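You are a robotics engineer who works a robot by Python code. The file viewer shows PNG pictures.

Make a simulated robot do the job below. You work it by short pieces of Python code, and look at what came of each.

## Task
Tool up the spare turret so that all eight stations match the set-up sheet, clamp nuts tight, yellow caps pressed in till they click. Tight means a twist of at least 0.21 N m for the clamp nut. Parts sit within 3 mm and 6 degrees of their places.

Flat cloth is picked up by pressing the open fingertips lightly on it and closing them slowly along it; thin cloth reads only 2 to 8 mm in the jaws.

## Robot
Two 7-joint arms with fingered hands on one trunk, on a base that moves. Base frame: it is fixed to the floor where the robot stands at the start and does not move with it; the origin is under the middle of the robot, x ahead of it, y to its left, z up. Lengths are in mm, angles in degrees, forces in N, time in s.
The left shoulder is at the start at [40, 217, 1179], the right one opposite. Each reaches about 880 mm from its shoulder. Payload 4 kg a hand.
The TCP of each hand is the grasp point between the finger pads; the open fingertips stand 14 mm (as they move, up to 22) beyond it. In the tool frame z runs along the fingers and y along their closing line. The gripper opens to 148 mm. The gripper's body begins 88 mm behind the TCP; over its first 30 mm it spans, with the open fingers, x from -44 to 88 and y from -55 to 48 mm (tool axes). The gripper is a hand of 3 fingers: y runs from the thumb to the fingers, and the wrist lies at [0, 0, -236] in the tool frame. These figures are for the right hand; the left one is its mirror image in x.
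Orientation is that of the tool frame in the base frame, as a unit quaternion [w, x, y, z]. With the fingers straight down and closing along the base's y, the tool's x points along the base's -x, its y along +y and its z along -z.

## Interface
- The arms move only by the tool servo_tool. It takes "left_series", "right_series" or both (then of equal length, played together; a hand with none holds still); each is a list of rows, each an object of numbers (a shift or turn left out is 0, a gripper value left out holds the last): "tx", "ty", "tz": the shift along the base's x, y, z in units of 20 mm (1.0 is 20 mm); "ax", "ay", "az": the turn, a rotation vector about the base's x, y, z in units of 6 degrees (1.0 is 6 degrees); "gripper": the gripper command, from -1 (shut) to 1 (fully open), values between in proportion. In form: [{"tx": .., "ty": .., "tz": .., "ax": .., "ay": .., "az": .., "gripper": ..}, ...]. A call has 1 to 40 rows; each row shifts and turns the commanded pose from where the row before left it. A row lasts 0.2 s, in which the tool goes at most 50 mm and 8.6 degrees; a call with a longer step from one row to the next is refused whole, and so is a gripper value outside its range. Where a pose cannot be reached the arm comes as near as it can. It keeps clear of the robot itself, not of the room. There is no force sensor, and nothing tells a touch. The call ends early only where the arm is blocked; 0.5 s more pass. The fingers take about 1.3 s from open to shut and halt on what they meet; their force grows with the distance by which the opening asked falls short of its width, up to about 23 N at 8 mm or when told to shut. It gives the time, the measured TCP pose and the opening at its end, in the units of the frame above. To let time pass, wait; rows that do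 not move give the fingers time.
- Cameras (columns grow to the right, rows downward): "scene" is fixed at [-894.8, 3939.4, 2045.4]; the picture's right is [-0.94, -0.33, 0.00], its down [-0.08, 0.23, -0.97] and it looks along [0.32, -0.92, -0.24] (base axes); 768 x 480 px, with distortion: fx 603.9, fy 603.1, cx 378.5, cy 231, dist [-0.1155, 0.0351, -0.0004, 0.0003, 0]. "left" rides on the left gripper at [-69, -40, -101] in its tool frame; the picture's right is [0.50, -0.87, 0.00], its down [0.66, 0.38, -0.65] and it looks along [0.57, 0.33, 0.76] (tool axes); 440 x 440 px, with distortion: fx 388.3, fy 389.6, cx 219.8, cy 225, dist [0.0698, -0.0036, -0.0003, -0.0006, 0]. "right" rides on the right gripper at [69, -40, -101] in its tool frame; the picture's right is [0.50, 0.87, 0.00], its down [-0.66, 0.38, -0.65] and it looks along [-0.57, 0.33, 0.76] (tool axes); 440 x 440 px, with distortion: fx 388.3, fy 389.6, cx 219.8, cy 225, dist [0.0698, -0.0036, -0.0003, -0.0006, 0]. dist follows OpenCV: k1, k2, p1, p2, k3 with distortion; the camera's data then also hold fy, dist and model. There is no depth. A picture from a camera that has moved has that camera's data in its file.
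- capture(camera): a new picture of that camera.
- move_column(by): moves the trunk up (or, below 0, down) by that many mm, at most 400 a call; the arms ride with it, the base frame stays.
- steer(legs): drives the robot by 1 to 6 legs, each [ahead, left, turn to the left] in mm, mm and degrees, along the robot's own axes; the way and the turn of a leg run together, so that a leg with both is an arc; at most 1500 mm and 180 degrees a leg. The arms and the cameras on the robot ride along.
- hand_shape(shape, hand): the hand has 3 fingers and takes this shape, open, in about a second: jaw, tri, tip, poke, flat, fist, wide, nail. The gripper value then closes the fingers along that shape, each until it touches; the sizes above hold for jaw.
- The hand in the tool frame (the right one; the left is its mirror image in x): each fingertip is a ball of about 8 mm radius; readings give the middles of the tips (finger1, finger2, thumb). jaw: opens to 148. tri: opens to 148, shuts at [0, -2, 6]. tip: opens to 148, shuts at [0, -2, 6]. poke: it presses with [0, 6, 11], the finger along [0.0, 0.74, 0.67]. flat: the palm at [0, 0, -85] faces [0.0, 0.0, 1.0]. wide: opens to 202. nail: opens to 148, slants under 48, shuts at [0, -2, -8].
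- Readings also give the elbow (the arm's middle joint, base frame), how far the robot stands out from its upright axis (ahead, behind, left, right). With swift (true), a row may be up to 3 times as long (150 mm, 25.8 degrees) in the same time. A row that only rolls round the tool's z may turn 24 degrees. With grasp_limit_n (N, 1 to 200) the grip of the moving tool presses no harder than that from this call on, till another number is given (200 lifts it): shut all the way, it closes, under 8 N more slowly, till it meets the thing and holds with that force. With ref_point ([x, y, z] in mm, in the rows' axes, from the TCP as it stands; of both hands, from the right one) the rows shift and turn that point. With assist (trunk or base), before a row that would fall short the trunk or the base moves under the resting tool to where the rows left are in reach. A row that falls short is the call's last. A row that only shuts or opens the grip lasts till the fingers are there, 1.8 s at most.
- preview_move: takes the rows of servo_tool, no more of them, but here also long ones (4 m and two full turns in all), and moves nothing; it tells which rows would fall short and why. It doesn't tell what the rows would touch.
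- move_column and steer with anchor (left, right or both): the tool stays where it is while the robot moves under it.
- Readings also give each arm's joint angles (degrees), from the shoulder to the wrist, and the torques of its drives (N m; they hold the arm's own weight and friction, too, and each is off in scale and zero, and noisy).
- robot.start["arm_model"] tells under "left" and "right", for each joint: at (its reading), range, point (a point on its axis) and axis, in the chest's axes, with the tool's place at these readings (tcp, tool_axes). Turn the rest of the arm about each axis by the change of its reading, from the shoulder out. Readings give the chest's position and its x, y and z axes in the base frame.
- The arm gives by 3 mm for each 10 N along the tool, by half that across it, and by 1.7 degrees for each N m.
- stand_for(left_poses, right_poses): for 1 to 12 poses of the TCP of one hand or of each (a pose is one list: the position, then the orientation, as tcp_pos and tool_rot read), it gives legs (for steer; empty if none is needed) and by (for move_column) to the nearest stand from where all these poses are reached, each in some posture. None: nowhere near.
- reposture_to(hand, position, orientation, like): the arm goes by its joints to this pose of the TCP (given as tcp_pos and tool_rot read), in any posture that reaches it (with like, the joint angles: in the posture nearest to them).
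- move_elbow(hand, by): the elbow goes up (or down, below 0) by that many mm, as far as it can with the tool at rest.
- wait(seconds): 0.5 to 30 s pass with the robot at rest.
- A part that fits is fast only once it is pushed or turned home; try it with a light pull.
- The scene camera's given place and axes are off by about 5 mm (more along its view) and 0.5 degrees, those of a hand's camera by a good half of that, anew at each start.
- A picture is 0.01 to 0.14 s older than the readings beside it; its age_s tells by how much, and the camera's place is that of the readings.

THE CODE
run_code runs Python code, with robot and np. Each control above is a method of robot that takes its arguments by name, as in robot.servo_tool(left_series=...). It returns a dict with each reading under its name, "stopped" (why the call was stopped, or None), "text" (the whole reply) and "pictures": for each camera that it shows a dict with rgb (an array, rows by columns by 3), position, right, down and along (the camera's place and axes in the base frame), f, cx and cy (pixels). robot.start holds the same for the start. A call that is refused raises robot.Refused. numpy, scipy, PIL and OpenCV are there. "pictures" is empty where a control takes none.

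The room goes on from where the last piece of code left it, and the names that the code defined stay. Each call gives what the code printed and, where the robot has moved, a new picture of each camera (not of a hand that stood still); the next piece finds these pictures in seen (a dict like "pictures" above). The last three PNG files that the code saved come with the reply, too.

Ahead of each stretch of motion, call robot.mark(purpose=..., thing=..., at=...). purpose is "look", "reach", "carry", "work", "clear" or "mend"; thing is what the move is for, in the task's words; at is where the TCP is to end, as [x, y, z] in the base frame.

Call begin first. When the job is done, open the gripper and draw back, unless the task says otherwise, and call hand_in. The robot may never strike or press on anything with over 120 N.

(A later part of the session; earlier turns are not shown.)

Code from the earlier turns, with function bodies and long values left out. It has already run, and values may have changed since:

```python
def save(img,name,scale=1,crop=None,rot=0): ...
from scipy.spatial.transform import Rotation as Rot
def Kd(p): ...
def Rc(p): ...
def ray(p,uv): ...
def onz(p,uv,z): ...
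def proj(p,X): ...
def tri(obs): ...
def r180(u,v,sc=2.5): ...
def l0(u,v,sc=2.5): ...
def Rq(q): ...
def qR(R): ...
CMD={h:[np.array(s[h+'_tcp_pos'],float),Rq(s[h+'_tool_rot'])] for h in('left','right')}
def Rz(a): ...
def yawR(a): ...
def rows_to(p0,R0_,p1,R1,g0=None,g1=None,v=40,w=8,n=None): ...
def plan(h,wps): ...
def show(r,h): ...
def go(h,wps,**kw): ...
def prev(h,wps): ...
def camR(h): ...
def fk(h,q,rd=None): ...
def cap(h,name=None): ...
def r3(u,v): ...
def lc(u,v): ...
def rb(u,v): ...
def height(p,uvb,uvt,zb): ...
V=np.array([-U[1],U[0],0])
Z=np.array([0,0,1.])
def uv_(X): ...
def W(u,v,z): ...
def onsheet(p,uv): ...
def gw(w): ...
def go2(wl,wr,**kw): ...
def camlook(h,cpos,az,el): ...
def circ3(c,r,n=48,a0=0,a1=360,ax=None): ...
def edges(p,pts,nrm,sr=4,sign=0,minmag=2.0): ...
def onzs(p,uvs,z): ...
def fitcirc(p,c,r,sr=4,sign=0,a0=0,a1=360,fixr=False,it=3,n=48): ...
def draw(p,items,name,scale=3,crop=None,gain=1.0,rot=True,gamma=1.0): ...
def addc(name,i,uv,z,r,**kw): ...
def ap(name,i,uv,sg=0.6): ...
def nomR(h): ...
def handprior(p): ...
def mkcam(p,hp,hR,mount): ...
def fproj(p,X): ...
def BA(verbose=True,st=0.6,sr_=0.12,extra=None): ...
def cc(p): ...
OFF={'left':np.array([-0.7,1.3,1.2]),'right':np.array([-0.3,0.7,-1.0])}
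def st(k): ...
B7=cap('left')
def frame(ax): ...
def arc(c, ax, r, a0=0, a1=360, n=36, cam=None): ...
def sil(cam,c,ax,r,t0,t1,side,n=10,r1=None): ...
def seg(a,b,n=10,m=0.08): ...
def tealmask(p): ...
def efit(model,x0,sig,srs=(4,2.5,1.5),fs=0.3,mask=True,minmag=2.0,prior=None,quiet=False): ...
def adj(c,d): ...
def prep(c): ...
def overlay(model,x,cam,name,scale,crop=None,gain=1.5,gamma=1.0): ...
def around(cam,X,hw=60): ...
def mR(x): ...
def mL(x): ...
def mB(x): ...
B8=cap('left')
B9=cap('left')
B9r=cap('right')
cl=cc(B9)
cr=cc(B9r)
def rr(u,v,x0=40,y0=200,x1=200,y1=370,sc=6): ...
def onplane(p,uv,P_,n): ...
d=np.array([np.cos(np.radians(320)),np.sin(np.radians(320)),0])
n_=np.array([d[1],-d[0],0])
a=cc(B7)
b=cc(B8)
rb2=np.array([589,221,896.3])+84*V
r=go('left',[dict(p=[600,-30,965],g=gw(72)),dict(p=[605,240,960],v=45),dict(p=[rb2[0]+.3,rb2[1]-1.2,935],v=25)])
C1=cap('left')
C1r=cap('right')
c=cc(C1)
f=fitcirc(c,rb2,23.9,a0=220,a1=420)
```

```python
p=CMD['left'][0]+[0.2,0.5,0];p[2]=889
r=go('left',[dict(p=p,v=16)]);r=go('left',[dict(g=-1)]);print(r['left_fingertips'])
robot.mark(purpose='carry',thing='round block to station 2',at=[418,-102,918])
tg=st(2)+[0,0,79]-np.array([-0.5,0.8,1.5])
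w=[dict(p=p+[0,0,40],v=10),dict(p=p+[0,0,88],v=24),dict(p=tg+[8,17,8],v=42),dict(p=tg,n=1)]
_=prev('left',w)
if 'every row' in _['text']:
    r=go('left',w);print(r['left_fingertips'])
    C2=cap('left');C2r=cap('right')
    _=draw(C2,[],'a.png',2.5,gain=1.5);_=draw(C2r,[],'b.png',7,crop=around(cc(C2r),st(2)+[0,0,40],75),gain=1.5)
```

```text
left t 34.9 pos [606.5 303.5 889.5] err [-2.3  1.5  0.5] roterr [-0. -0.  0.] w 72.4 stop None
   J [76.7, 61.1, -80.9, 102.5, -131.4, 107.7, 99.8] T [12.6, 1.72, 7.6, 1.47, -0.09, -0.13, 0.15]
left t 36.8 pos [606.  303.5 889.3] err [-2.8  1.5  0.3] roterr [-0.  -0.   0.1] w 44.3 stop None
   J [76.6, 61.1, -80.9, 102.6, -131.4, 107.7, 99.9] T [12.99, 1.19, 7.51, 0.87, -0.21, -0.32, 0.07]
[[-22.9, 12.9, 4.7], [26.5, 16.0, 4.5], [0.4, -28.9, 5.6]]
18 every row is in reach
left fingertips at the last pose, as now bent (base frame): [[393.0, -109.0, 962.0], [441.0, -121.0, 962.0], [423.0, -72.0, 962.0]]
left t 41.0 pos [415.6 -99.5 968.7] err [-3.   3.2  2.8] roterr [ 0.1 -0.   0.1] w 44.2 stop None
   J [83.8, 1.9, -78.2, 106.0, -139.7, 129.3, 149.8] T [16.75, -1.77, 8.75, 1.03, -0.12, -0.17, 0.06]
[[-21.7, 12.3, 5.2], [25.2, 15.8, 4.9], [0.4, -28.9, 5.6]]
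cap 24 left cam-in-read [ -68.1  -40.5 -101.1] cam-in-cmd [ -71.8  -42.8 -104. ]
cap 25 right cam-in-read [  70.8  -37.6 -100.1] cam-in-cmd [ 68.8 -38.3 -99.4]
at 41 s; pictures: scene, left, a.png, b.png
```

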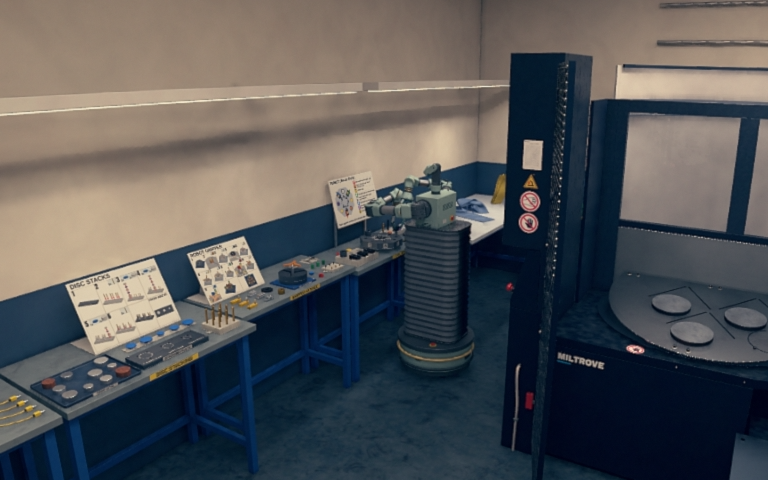

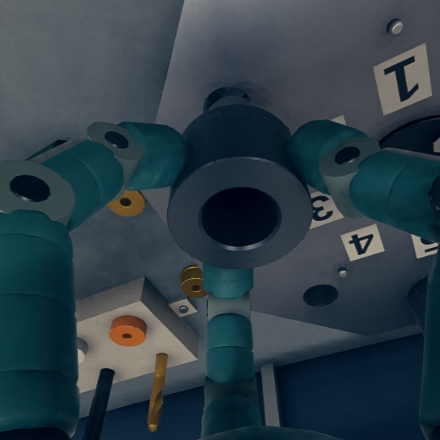

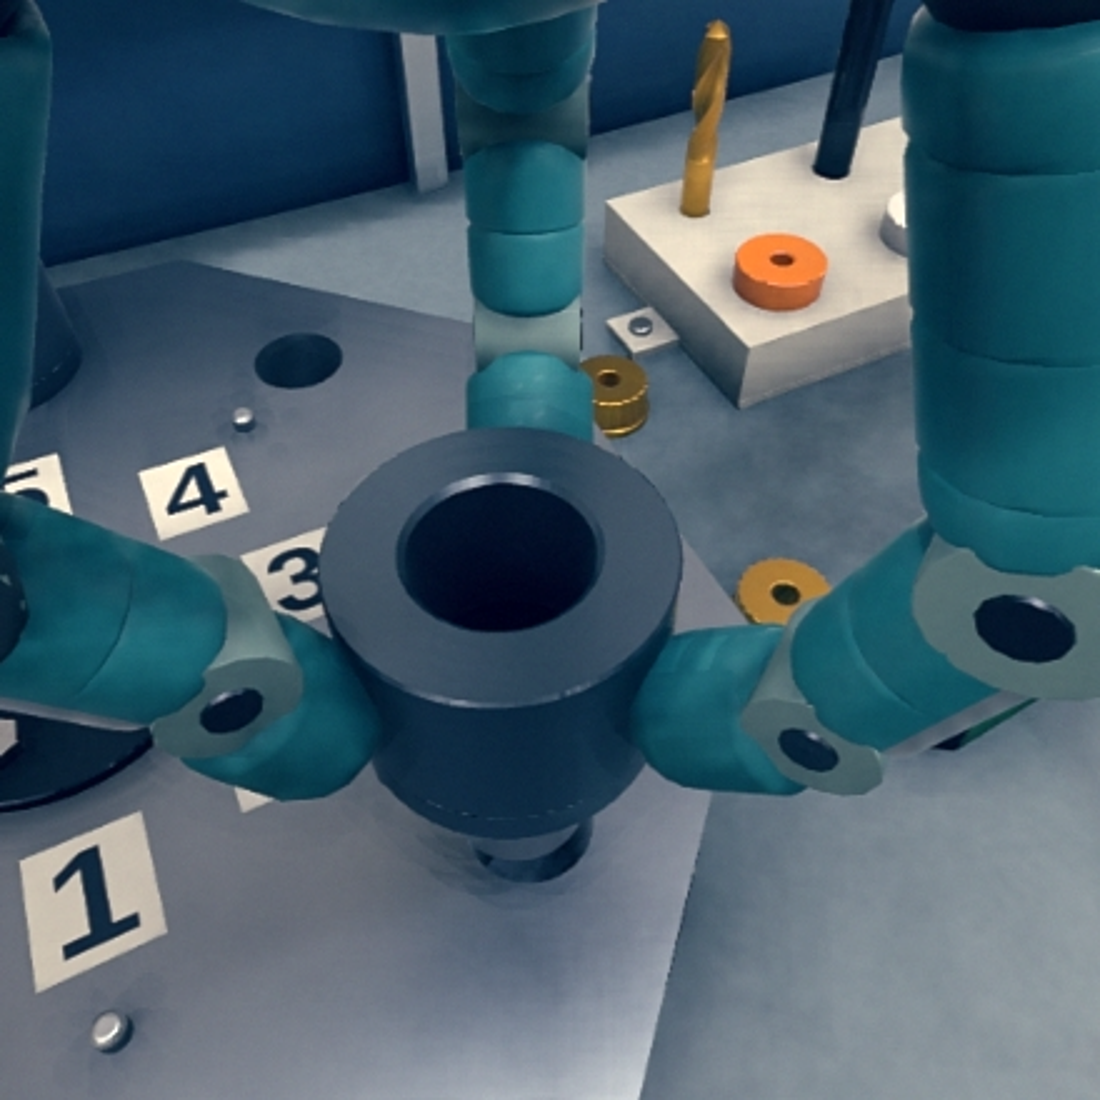

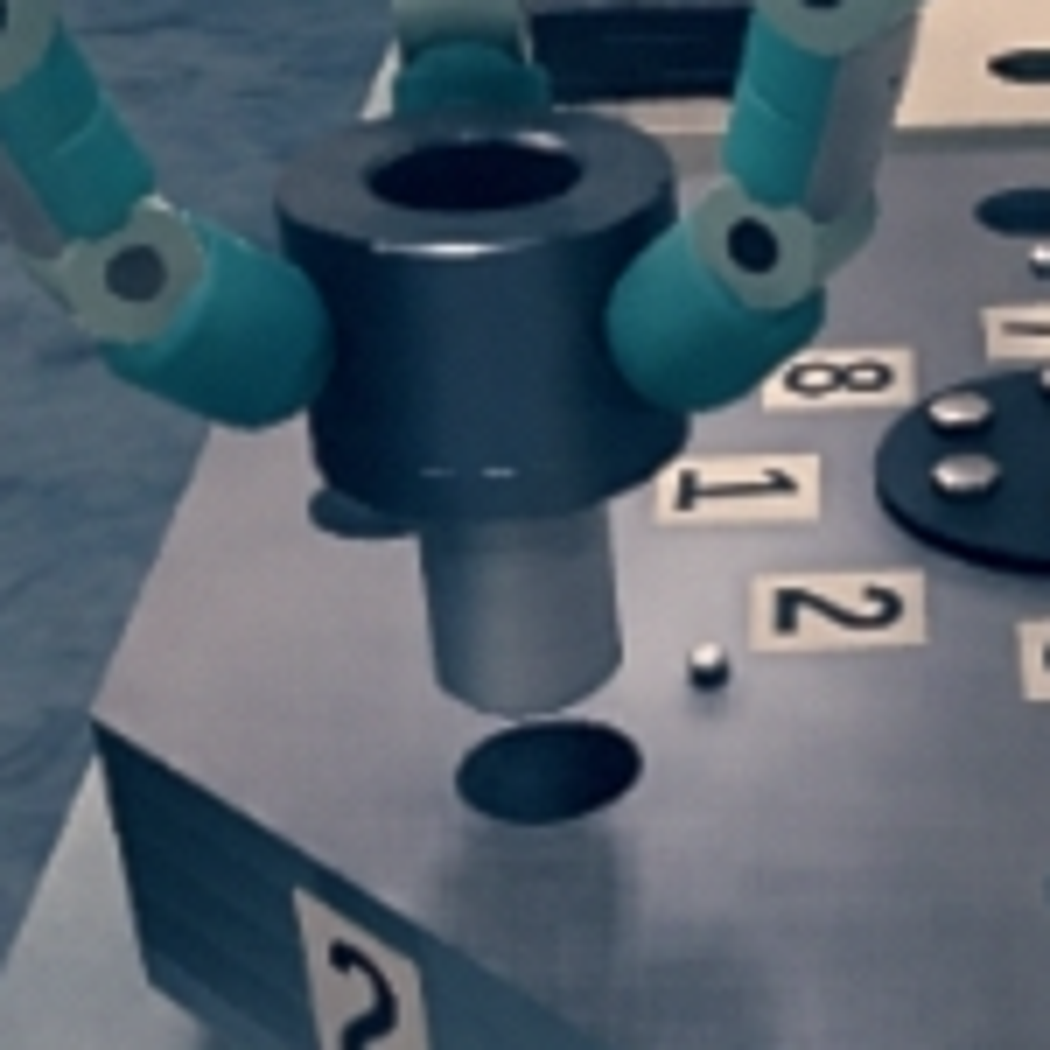

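```python
def fit_round(pl_,pr_,k,holesL,holesR,show_=True):
    cl=prep(cc(pl_));cr=prep(cc(pr_))
    def mR(x):
        c=adj(cr,x[:6]); return [(c,arc(st(j),Z,12.25)) for j in holesR]
    x,sd=efit(mR,[0]*6,[.6]*3+[.12]*3);print('R',x.round(2).tolist());cr=adj(cr,x[:6])
    def mL(x):
        c=adj(cl,x[:6]); return [(c,arc(st(j),Z,12.35,a,b,cam=c)) for j,a,b in holesL]+[(c,arc(st(k),Z,12.35,-70,70,cam=c))]
    x,sd=efit(mL,[0]*6,[.6]*3+[.12]*3);print('L',x.round(2).tolist());cl=adj(cl,x[:6])
    def mB(x):
        t=x[:3];ax=np.array([x[3]/57.3,x[4]/57.3,1]);ax/=np.linalg.norm(ax);R_,H_,rs,L=23.9,35.7,12.2,35;Rr=x[5]
        b=t-ax*H_;e=b-ax*L
        return [(cl,arc(t-ax*.5,ax,R_,70,290,cam=cl)),(cl,arc(b,ax,R_,-55,55,cam=cl)),(cl,arc(e+ax*x[6],ax,rs,-50,50,12,cam=cl)),
            (cr,arc(t,ax,Rr,90,270,cam=cr)),(cr,arc(b,ax,Rr,-80,80,cam=cr)),(cr,sil(cr,b,ax,Rr,4,32,1)),(cr,sil(cr,b,ax,Rr,4,32,-1)),(cr,sil(cr,e,ax,x[7],5,24,1)),(cr,sil(cr,e,ax,x[7],5,24,-1)),(cr,arc(e,ax,rs-1.5,-50,50,10,cam=cr))]
    x,sd=efit(mB,np.r_[cl['hp']+[0.8,0,6],0,0,23.5,1.5,12],[3,3,3,.7,.7,.4,.6,.3],srs=(6,3,1.5));print(x.round(2).tolist(),sd.round(2).tolist())
    ax=np.array([x[3]/57.3,x[4]/57.3,1]);tip=x[:3]-ax*70.7;print('tip-hole',tip-st(k),'hand',cl['hp'],cl['hp']-CMD['left'][0])
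    if show_:
        overlay(mB,x,cl,'a.png',4,around(cl,tip+[0,0,30],120));overlay(mB,x,cr,'b.png',7,around(cr,tip+[0,0,30],70))
    return tip-st(k),x
d,x=fit_round(C2,C2r,2,[(4,-180,180)],[2,3,4,6,7])
```

```text
fit n/med [(36, -0.02, 0.05), (36, 0.14, 0.14), (36, 0.03, 0.06), (36, -0.08, 0.09), (36, -0.13, 0.14)]
R [-0.2, -0.43, -0.31, 0.04, 0.06, -0.04]
  fit n/med [(36, 0.15, 0.15), (36, -0.01, 0.11)]
L [-0.27, 0.35, -0.45, 0.03, 0.05, 0.04]
  fit n/med [(28, 0.01, 0.19), (34, -0.13, 0.17), (11, 0.09, 0.11), (28, -0.09, 0.35), (35, 0.06, 0.25), (2, -0.05, 0.05), (3, -0.52, 0.52), (10, 0.01, 0.11), (10, -0.04, 0.07), (8, 0.8, 0.8)]
[418.57, -99.34, 974.34, 0.98, -0.16, 23.37, 0.45, 12.22] [0.08, 0.08, 0.06, 0.13, 0.17, 0.1, 0.3, 0.09]
tip-hole [-0.8  2.7 15.3] hand [415.7 -99.  968.3] [-2.9  3.7  2.4]
at 41 s; pictures: a.png, b.png
```

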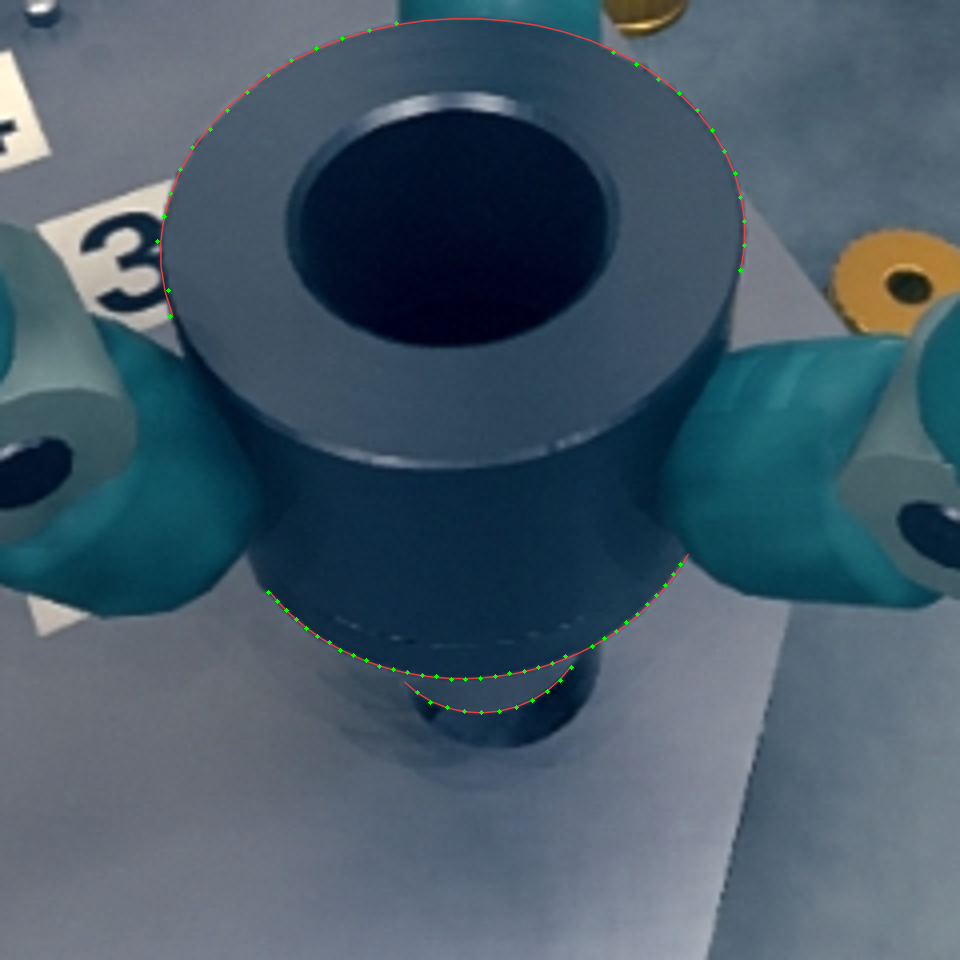

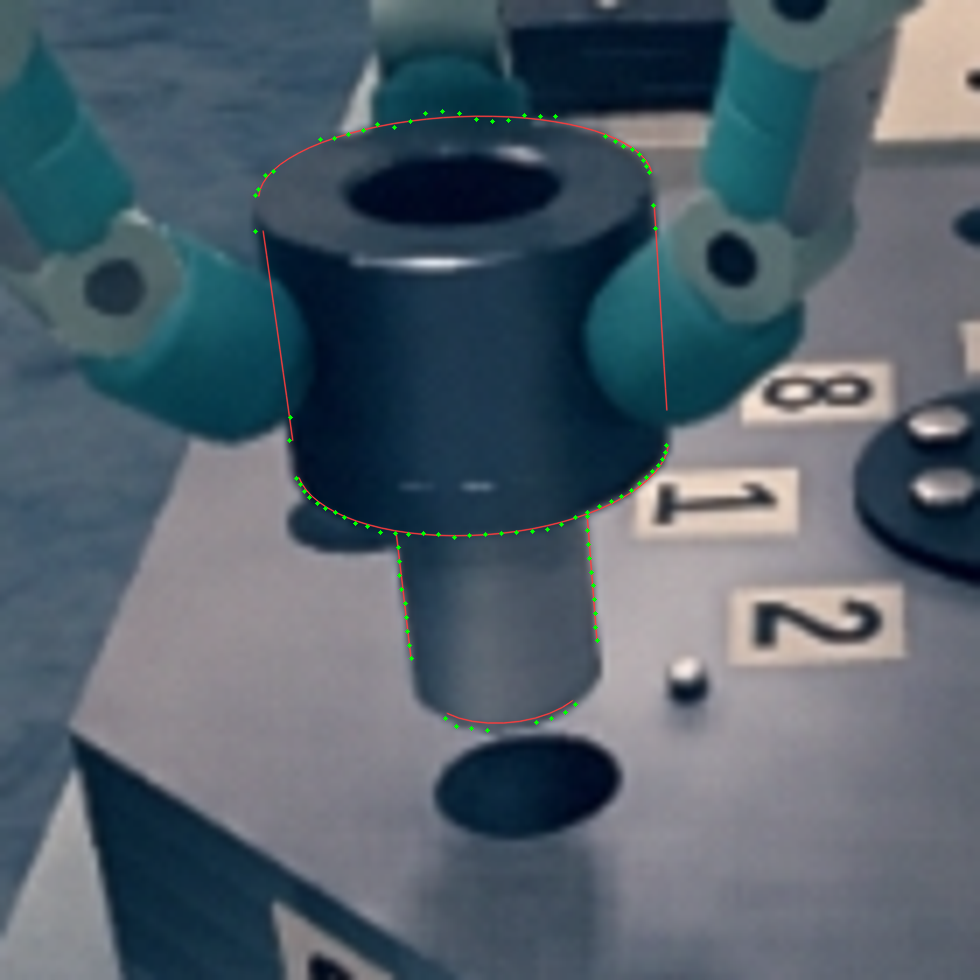

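```python
r=go('left',[dict(p=CMD['left'][0]+[0.5,-2.2,-10],n=2)])
C3=cap('left');C3r=cap('right')
d,x=fit_round(C3,C3r,2,[(4,-180,180)],[3,4,6,7])
```

```text
left t 42.0 pos [ 417.9 -102.   958. ] err [-1.2  2.9  2.1] roterr [ 0.1 -0.   0.1] w 44.2 stop None
   J [82.8, 1.7, -78.9, 105.4, -140.4, 128.3, 149.8] T [16.78, -1.26, 8.27, 1.64, -0.01, -0.1, 0.03]
cap 26 left cam-in-read [ -70.   -39.8 -101.2] cam-in-cmd [ -71.8  -42.  -103.4]
cap 27 right cam-in-read [ 69.3 -38.  -98.6] cam-in-cmd [ 69.2 -39.8 -99.1]
  fit n/med [(36, 0.15, 0.15), (36, 0.06, 0.08), (36, -0.1, 0.1), (36, -0.13, 0.13)]
R [-0.36, 0.44, -0.31, 0.03, 0.11, -0.06]
  fit n/med [(36, 0.18, 0.18), (33, -0.02, 0.13)]
L [-0.34, -0.07, -0.0, -0.0, -0.01, 0.01]
  fit n/med [(29, -0.3, 0.36), (36, -0.21, 0.24), (12, 0.02, 0.14), (32, 0.11, 0.16), (36, -0.03, 0.19), (1, -0.33, 0.33), (4, -0.32, 1.02), (10, -0.05, 0.05), (10, -0.15, 0.15), (10, 0.86, 0.86)]
[419.82, -102.43, 964.44, 1.06, -0.2, 23.3, 0.85, 12.3] [0.08, 0.08, 0.06, 0.14, 0.16, 0.09, 0.3, 0.1]
tip-hole [ 0.4 -0.3  5.4] hand [ 417.  -102.1  958.1] [-2.1  2.7  2.3]
at 42 s; pictures: scene, left, a.png, b.png
```

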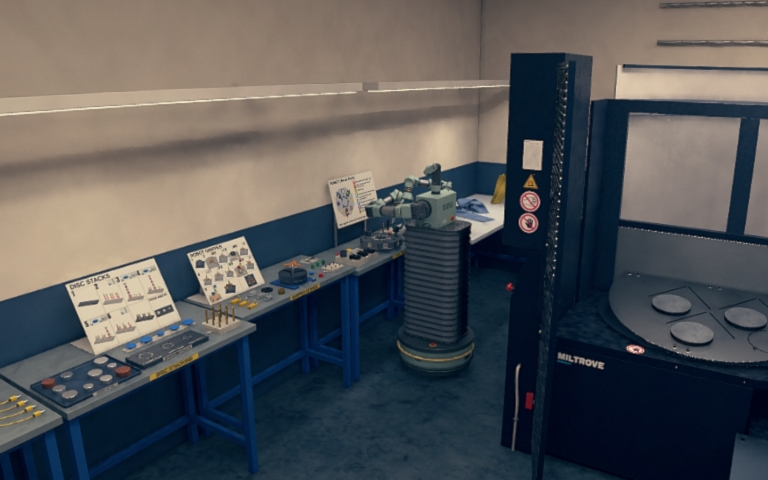

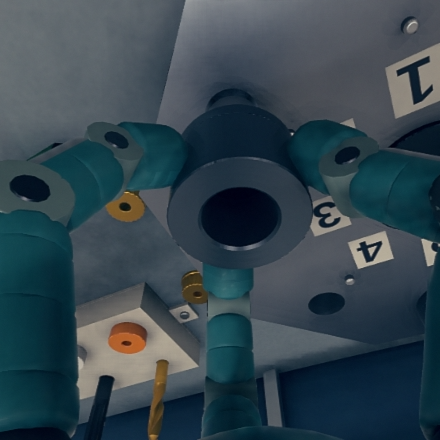

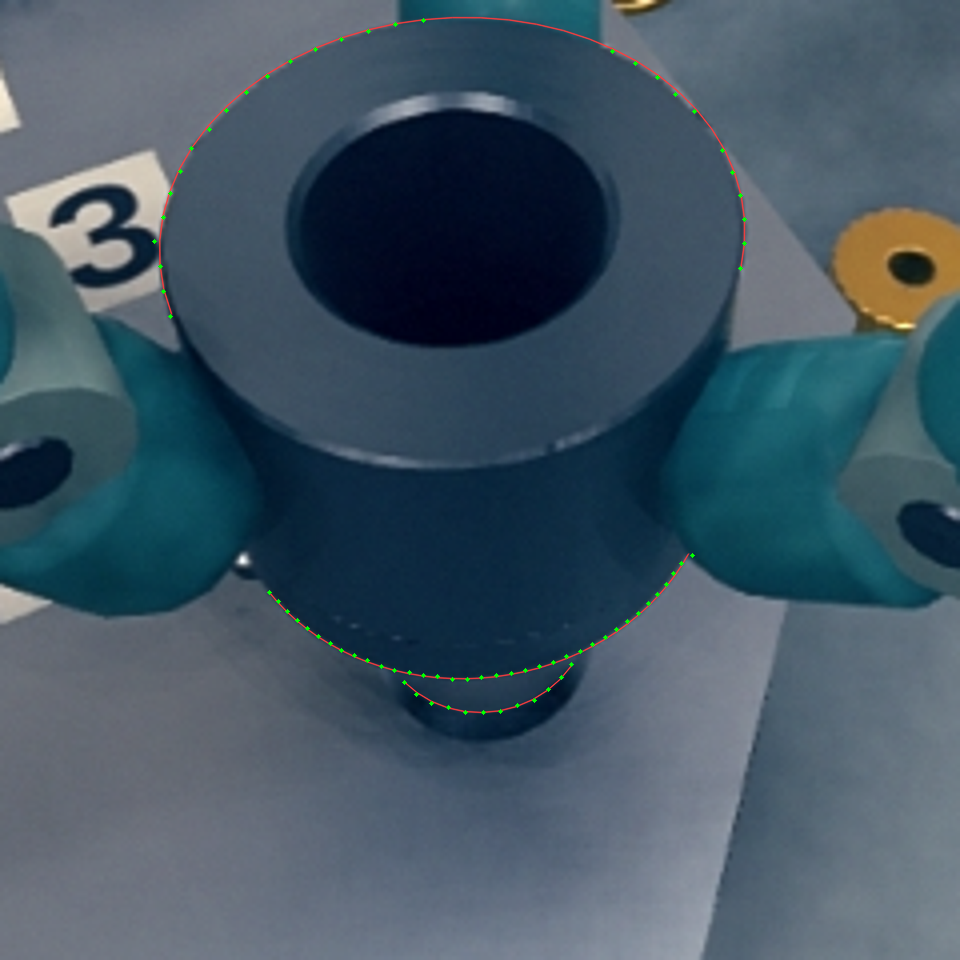

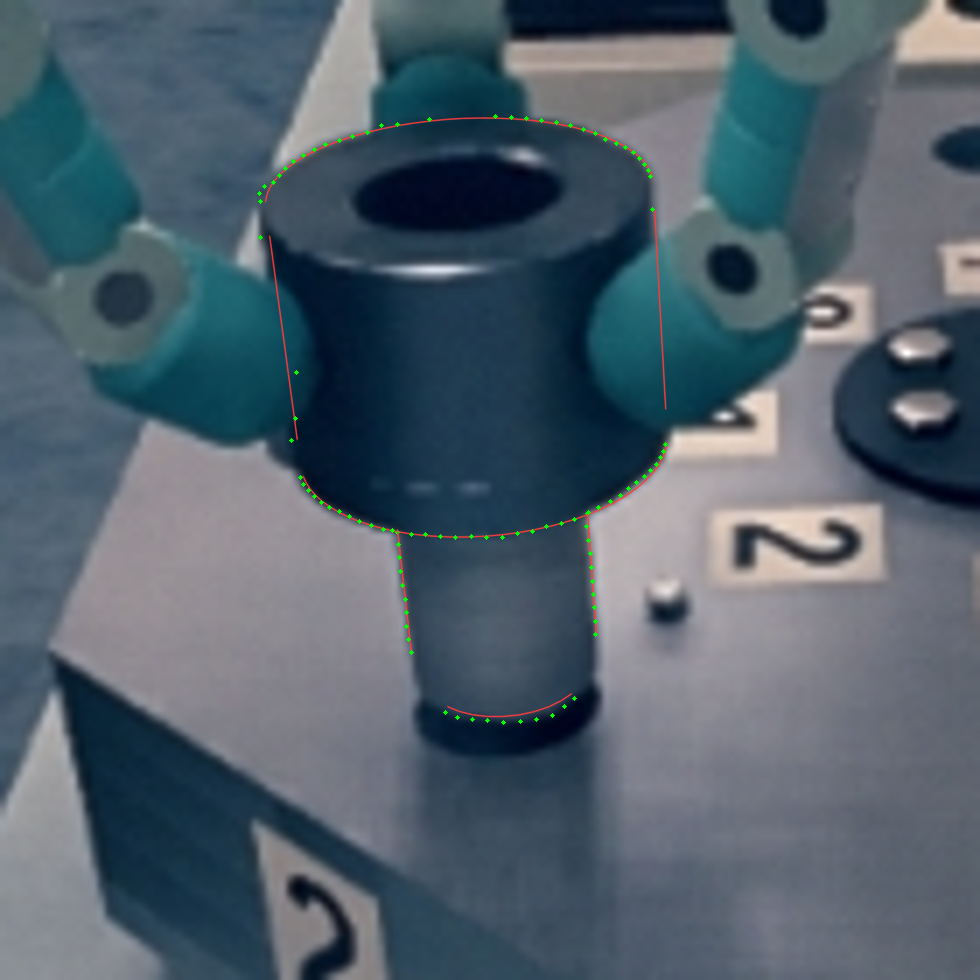

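```python
p=CMD['left'][0]+[-0.5,0.5,0]
r=go('left',[dict(p=p+[0,0,-12],v=4),dict(p=p+[0,0,-41.6],v=7.5)])
C4=cap('left');C4r=cap('right')
_=draw(C4r,[],'b.png',7,crop=around(cc(C4r),st(2)+[0,0,20],60),gain=1.5)
```

```text
left t 44.1 pos [ 417.7 -102.9  917.9] err [-0.9  1.5  3.6] roterr [ 0.1 -0.   0. ] w 44.1 stop None
   J [78.5, 2.1, -81.8, 105.0, -143.3, 125.0, 150.5] T [16.1, -0.68, 6.68, 1.14, -0.9, -0.71, 0.01]
cap 28 left cam-in-read [ -69.6  -40.4 -100.5] cam-in-cmd [ -70.8  -41.5 -104.2]
cap 29 right cam-in-read [  70.4  -38.  -100.3] cam-in-cmd [ 69.7 -38.6 -99.7]
at 44 s; pictures: scene, left, b.png
```

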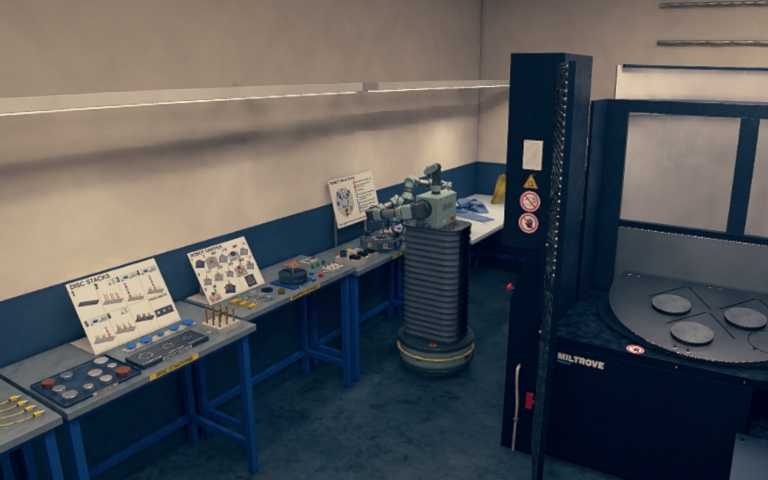

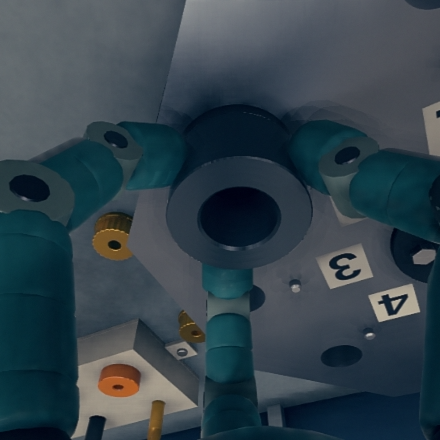

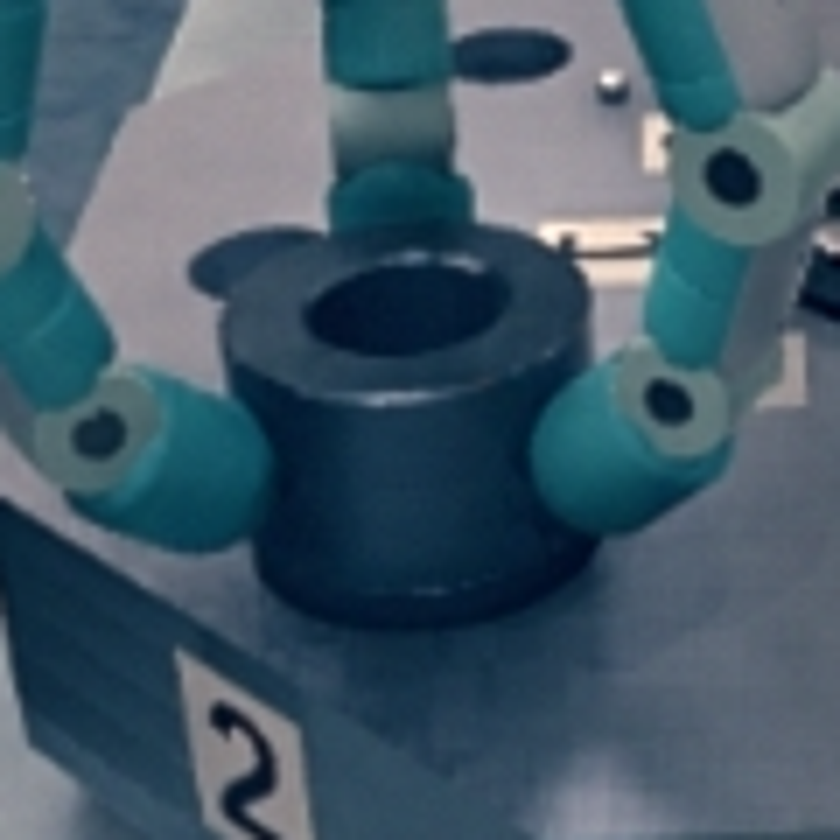

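```python
robot.mark(purpose='clear',thing='round block at station 2',at=[418,-102,955])
r=go('left',[dict(g=gw(70))])
rb3=np.array([608.8,304.2,896.3])+84*V
robot.mark(purpose='reach',thing='third round block',at=[628,386,890])
OFF['left']=np.array([-1.3,1.8,1.8])
r=go('left',[dict(p=CMD['left'][0]+[0,0,40],v=20),dict(p=[615,355,955],v=46),dict(p=np.r_[rb3[:2],936]-OFF['left'],v=22)])
C5=cap('left');C5r=cap('right')
c=cc(C5);f=fitcirc(c,rb3,23.9,a0=220,a1=420);print(f['c'],f['r'],f['res'],f['c']-c['hp'])
_=draw(c,[('c',proj(c,circ3(f['c'],f['r'])),(255,0,0))],'a.png',2,gain=1.5)
```

```text
left t 46.0 pos [ 418.6 -102.1  915.3] err [-0.   2.3  1. ] roterr [ 0.1 -0.   0. ] w 70.0 stop None
   J [78.3, 2.2, -82.0, 105.0, -143.5, 124.8, 150.5] T [16.24, -1.18, 7.18, 1.72, 0.04, 0.06, 0.01]
left t 50.3 pos [627.5 387.8 936. ] err [-1.9  3.7  1.8] roterr [-0. -0.  0.] w 69.5 stop None
   J [84.3, 67.8, -82.9, 93.8, -128.7, 112.0, 82.6] T [12.15, -0.44, 7.12, 1.2, -0.11, 0.04, 0.08]
cap 30 left cam-in-read [ -68.6  -39.6 -102.4] cam-in-cmd [ -71.1  -42.8 -104.2]
cap 31 right cam-in-read [  70.4  -39.2 -101.7] cam-in-cmd [ 69.  -39.2 -99.6]
[628.  386.2 896.3] 23.787564931804454 0.02792203819052652 [  0.3  -1.4 -40.4]
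at 50 s; pictures: scene, left, a.png
```

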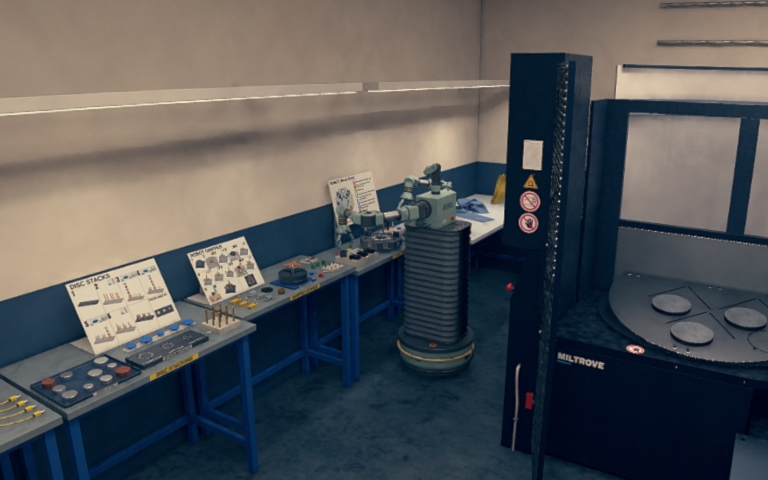

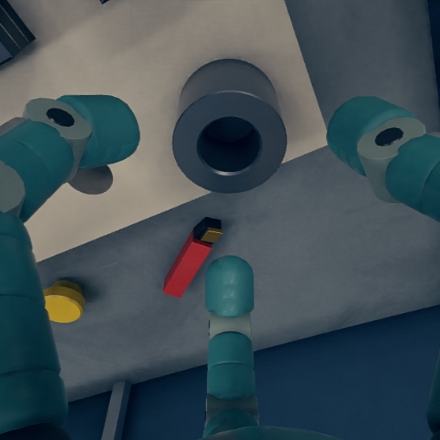

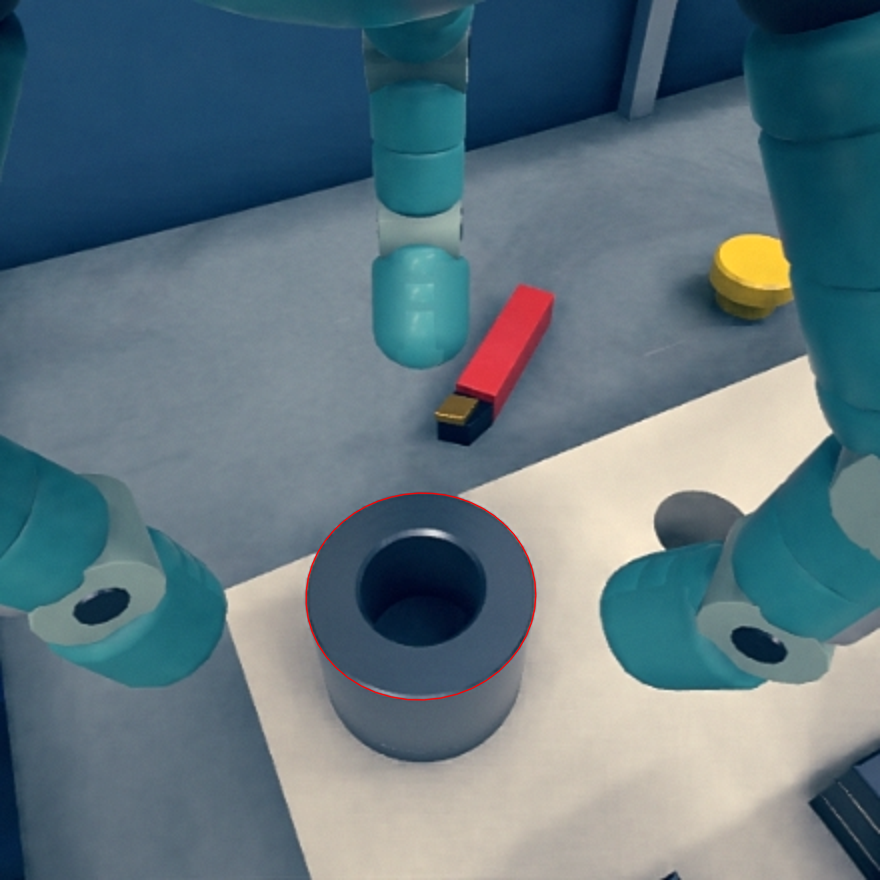

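```python
p=CMD['left'][0]+[0.3,-0.8,0];p[2]=889
r=go('left',[dict(p=p,v=16)]);r=go('left',[dict(g=-1)]);print(r['left_fingertips'])
robot.mark(purpose='carry',thing='round block to station 7',at=[540,65,918])
tg=st(7)+[0,0,74]-OFF['left']
r=go('left',[dict(p=p+[0,0,40],v=10),dict(p=p+[0,0,88],v=24),dict(p=tg+[2,8,14],v=42),dict(p=tg,n=2)]);print(r['left_fingertips'])
C6=cap('left');C6r=cap('right')
d,x=fit_round(C6,C6r,7,[],[3,4,6,8])
```

```text
left t 51.4 pos [628.6 385.6 890.3] err [-1.1  2.3  1.3] roterr [-0. -0.  0.] w 69.5 stop None
   J [77.6, 66.9, -82.1, 93.0, -128.1, 104.7, 86.1] T [11.25, 2.38, 7.35, 1.25, 0.02, -0.09, 0.13]
left t 53.2 pos [629.  385.6 888.4] err [-0.7  2.3 -0.6] roterr [-0.  -0.   0.1] w 44.2 stop None
   J [77.6, 67.0, -82.1, 93.0, -128.1, 104.6, 86.2] T [12.46, 1.4, 8.15, 1.27, -0.14, -0.33, 0.12]
[[-24.5, 13.8, 4.9], [22.9, 14.4, 5.6], [-0.4, -29.3, 5.4]]
left t 57.8 pos [542.1  65.7 962.4] err [0.7 2.1 1.8] roterr [ 0.1 -0.   0.1] w 44.7 stop None
   J [83.8, 30.6, -77.3, 109.2, -136.5, 125.6, 126.7] T [18.25, -0.24, 9.05, 1.71, 0.08, -0.07, 0.03]
[[-22.5, 14.4, 4.2], [24.3, 14.2, 4.9], [-0.4, -29.3, 5.4]]
cap 32 left cam-in-read [ -70.8  -40.2 -101.3] cam-in-cmd [ -70.6  -42.  -103.2]
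cap 33 right cam-in-read [  70.8  -36.9 -101.4] cam-in-cmd [  70.   -38.5 -100.3]
  fit n/med [(36, 0.11, 0.12), (36, 0.07, 0.08), (36, -0.14, 0.14), (36, -0.04, 0.05)]
R [0.04, 0.12, -0.44, -0.07, 0.04, -0.02]
  fit n/med [(36, -0.01, 0.07)]
L [-1.05, -0.15, -0.28, -0.01, 0.05, -0.0]
  fit n/med [(25, -0.05, 0.27), (35, -0.08, 0.11), (11, 0.05, 0.11), 0, (36, -0.13, 0.19), (3, -0.09, 0.09), (1, -0.59, 0.59), (10, -0.05, 0.12), (10, -0.15, 0.15), (7, 0.54, 0.62)]
[540.99, 65.78, 968.56, 1.0, -0.22, 22.96, 0.89, 12.31] [0.11, 0.09, 0.11, 0.19, 0.17, 0.21, 0.36, 0.13]
tip-hole [-0.3  0.7  9.5] hand [540.1  65.8 962.2] [-1.2  2.3  1.7]
at 58 s; pictures: scene, left, a.png, b.png
```

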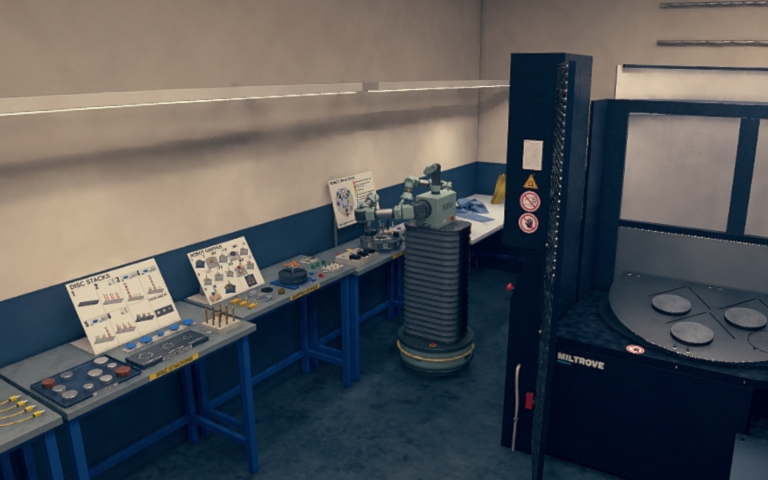

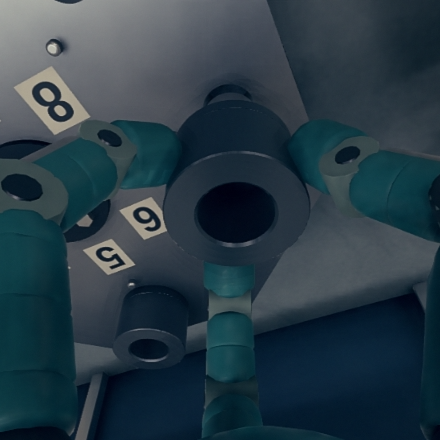

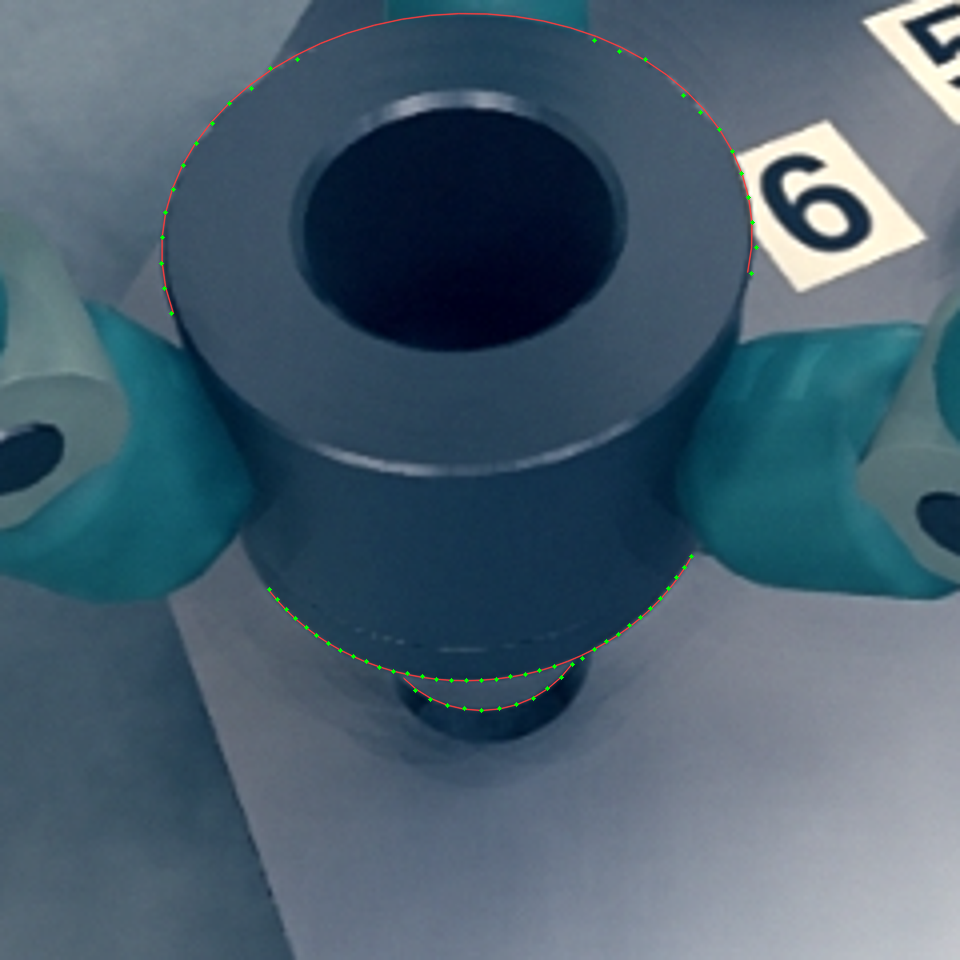

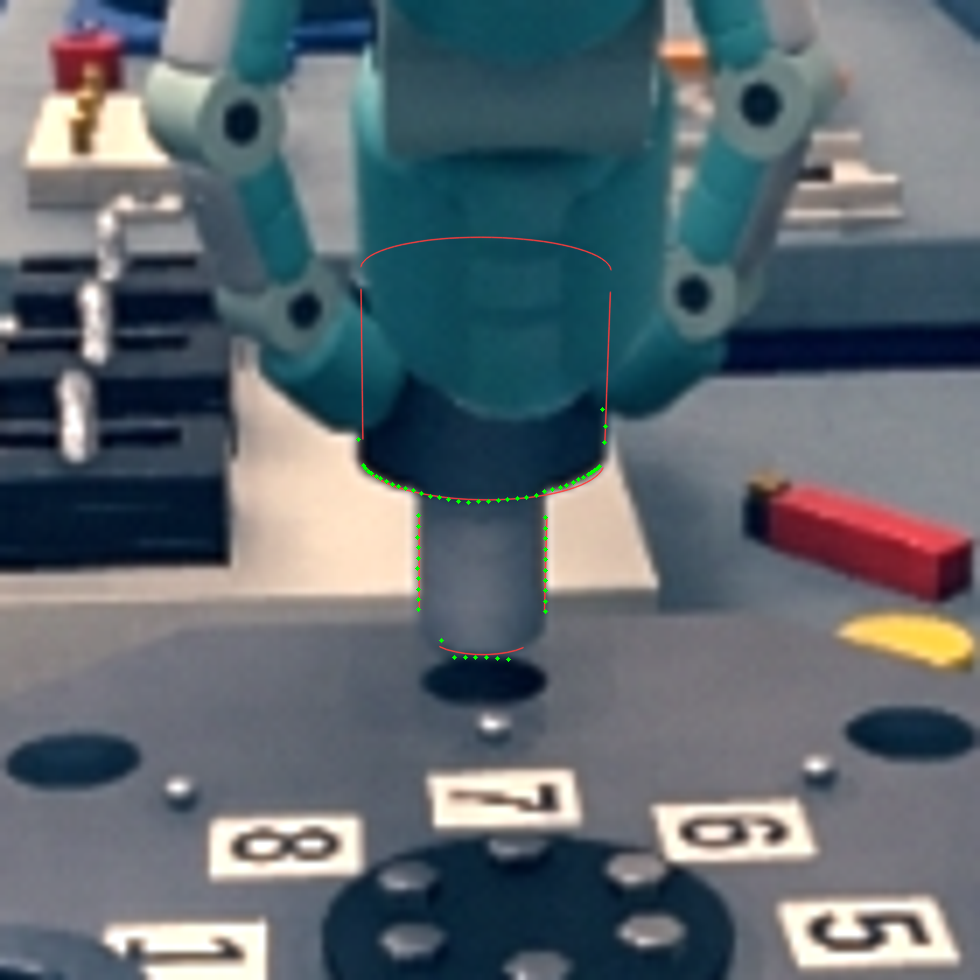

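```python
p=CMD['left'][0]+[0.0,-0.3,0]
r=go('left',[dict(p=p+[0,0,-16],v=4),dict(p=p+[0,0,-45.7],v=7.5)])
C7=cap('left');C7r=cap('right')
_=draw(C7r,[],'b.png',7,crop=around(cc(C7r),st(7)+[0,0,20],60),gain=1.5)
```

```text
left t 59.9 pos [540.7  65.8 917.9] err [-0.7  2.5  3. ] roterr [-0.  -0.   0.1] w 44.8 stop None
   J [78.6, 30.7, -78.7, 109.0, -139.6, 121.6, 128.2] T [17.18, 0.64, 7.11, 1.48, -0.18, 0.07, 0.1]
cap 34 left cam-in-read [ -69.3  -39.5 -101.1] cam-in-cmd [ -70.5  -41.7 -104.1]
cap 35 right cam-in-read [  70.7  -36.9 -101.5] cam-in-cmd [  70.1  -38.5 -100.4]
at 60 s; pictures: scene, left, b.png
```

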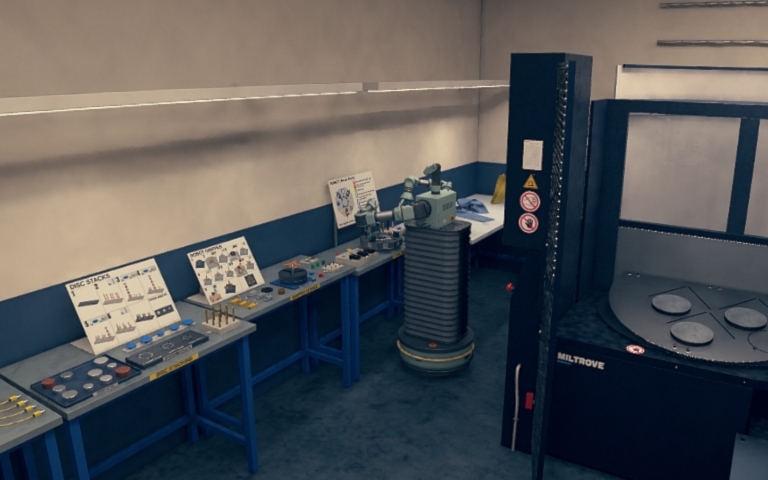

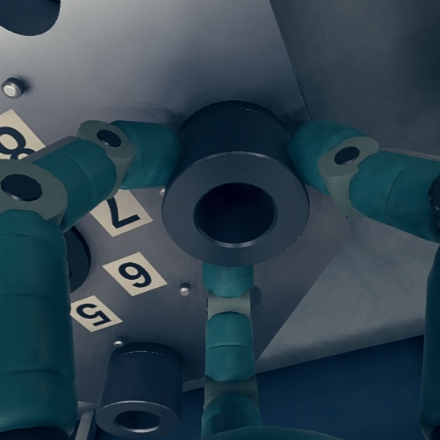

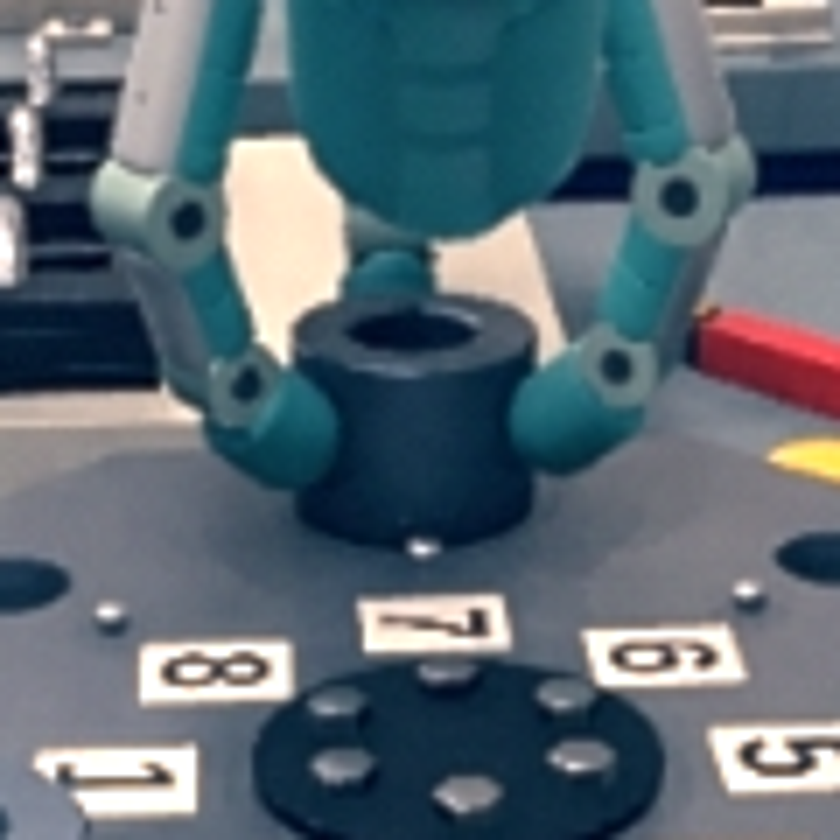

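```python
robot.mark(purpose='clear',thing='round block at station 7',at=[540,65,955])
r=go('left',[dict(g=gw(70))])
sq=[W(424.3,354+84*i,883.7) for i in range(3)]
g3=sq[2]-17*V
robot.mark(purpose='reach',thing='square block for station 1',at=[float(g3[0]),float(g3[1]),883])
r=go('left',[dict(p=CMD['left'][0]+[0,0,40],v=20),dict(p=np.r_[g3[:2],955]-OFF['left']-20*V,R=yawR(166.5),g=gw(88),v=46),dict(p=np.r_[g3[:2],938]-OFF['left'],n=2)])
D1=cap('left');D1r=cap('right')
def blk(x):
    # x: centre of the top face, yaw of the open end, two tilts
    Rb=Rot.from_rotvec([x[4],x[5],0],degrees=True)*Rz(x[3])
    return lambda P_: x[:3]+Rb.apply(np.array(P_,float))
c=prep(cc(D1))
B=blk(np.r_[sq[2],166.5,0,0])
_=draw(c,[('c',proj(c,B([[-32,-21,0],[32,-21,0],[32,21,0],[-32,21,0]])),(255,0,0))],'a.png',2.8,gain=2.2)
```

```text
left t 61.1 pos [540.7  65.3 916.6] err [-0.7  2.   1.7] roterr [ 0.1 -0.   0.1] w 69.9 stop None
   J [78.5, 30.7, -78.8, 108.8, -139.7, 121.5, 128.1] T [16.47, -0.68, 6.85, 2.12, -0.05, -0.05, 0.02]
left t 64.6 pos [530.8 392.6 937.5] err [0.4 0.6 1.3] roterr [0.1 0.1 0.2] w 86.4 stop None
   J [78.2, 80.1, -77.2, 116.4, -128.1, 112.3, 89.2] T [7.52, 1.67, 6.88, 0.41, -0.12, 0.08, 0.05]
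cap 36 left cam-in-read [ -70.7  -40.9 -102.1] cam-in-cmd [ -70.3  -41.2 -103.6]
cap 37 right cam-in-read [ 69.3 -38.1 -99.6] cam-in-cmd [ 68.5 -38.6 -99.3]
at 65 s; pictures: scene, left, a.png
```

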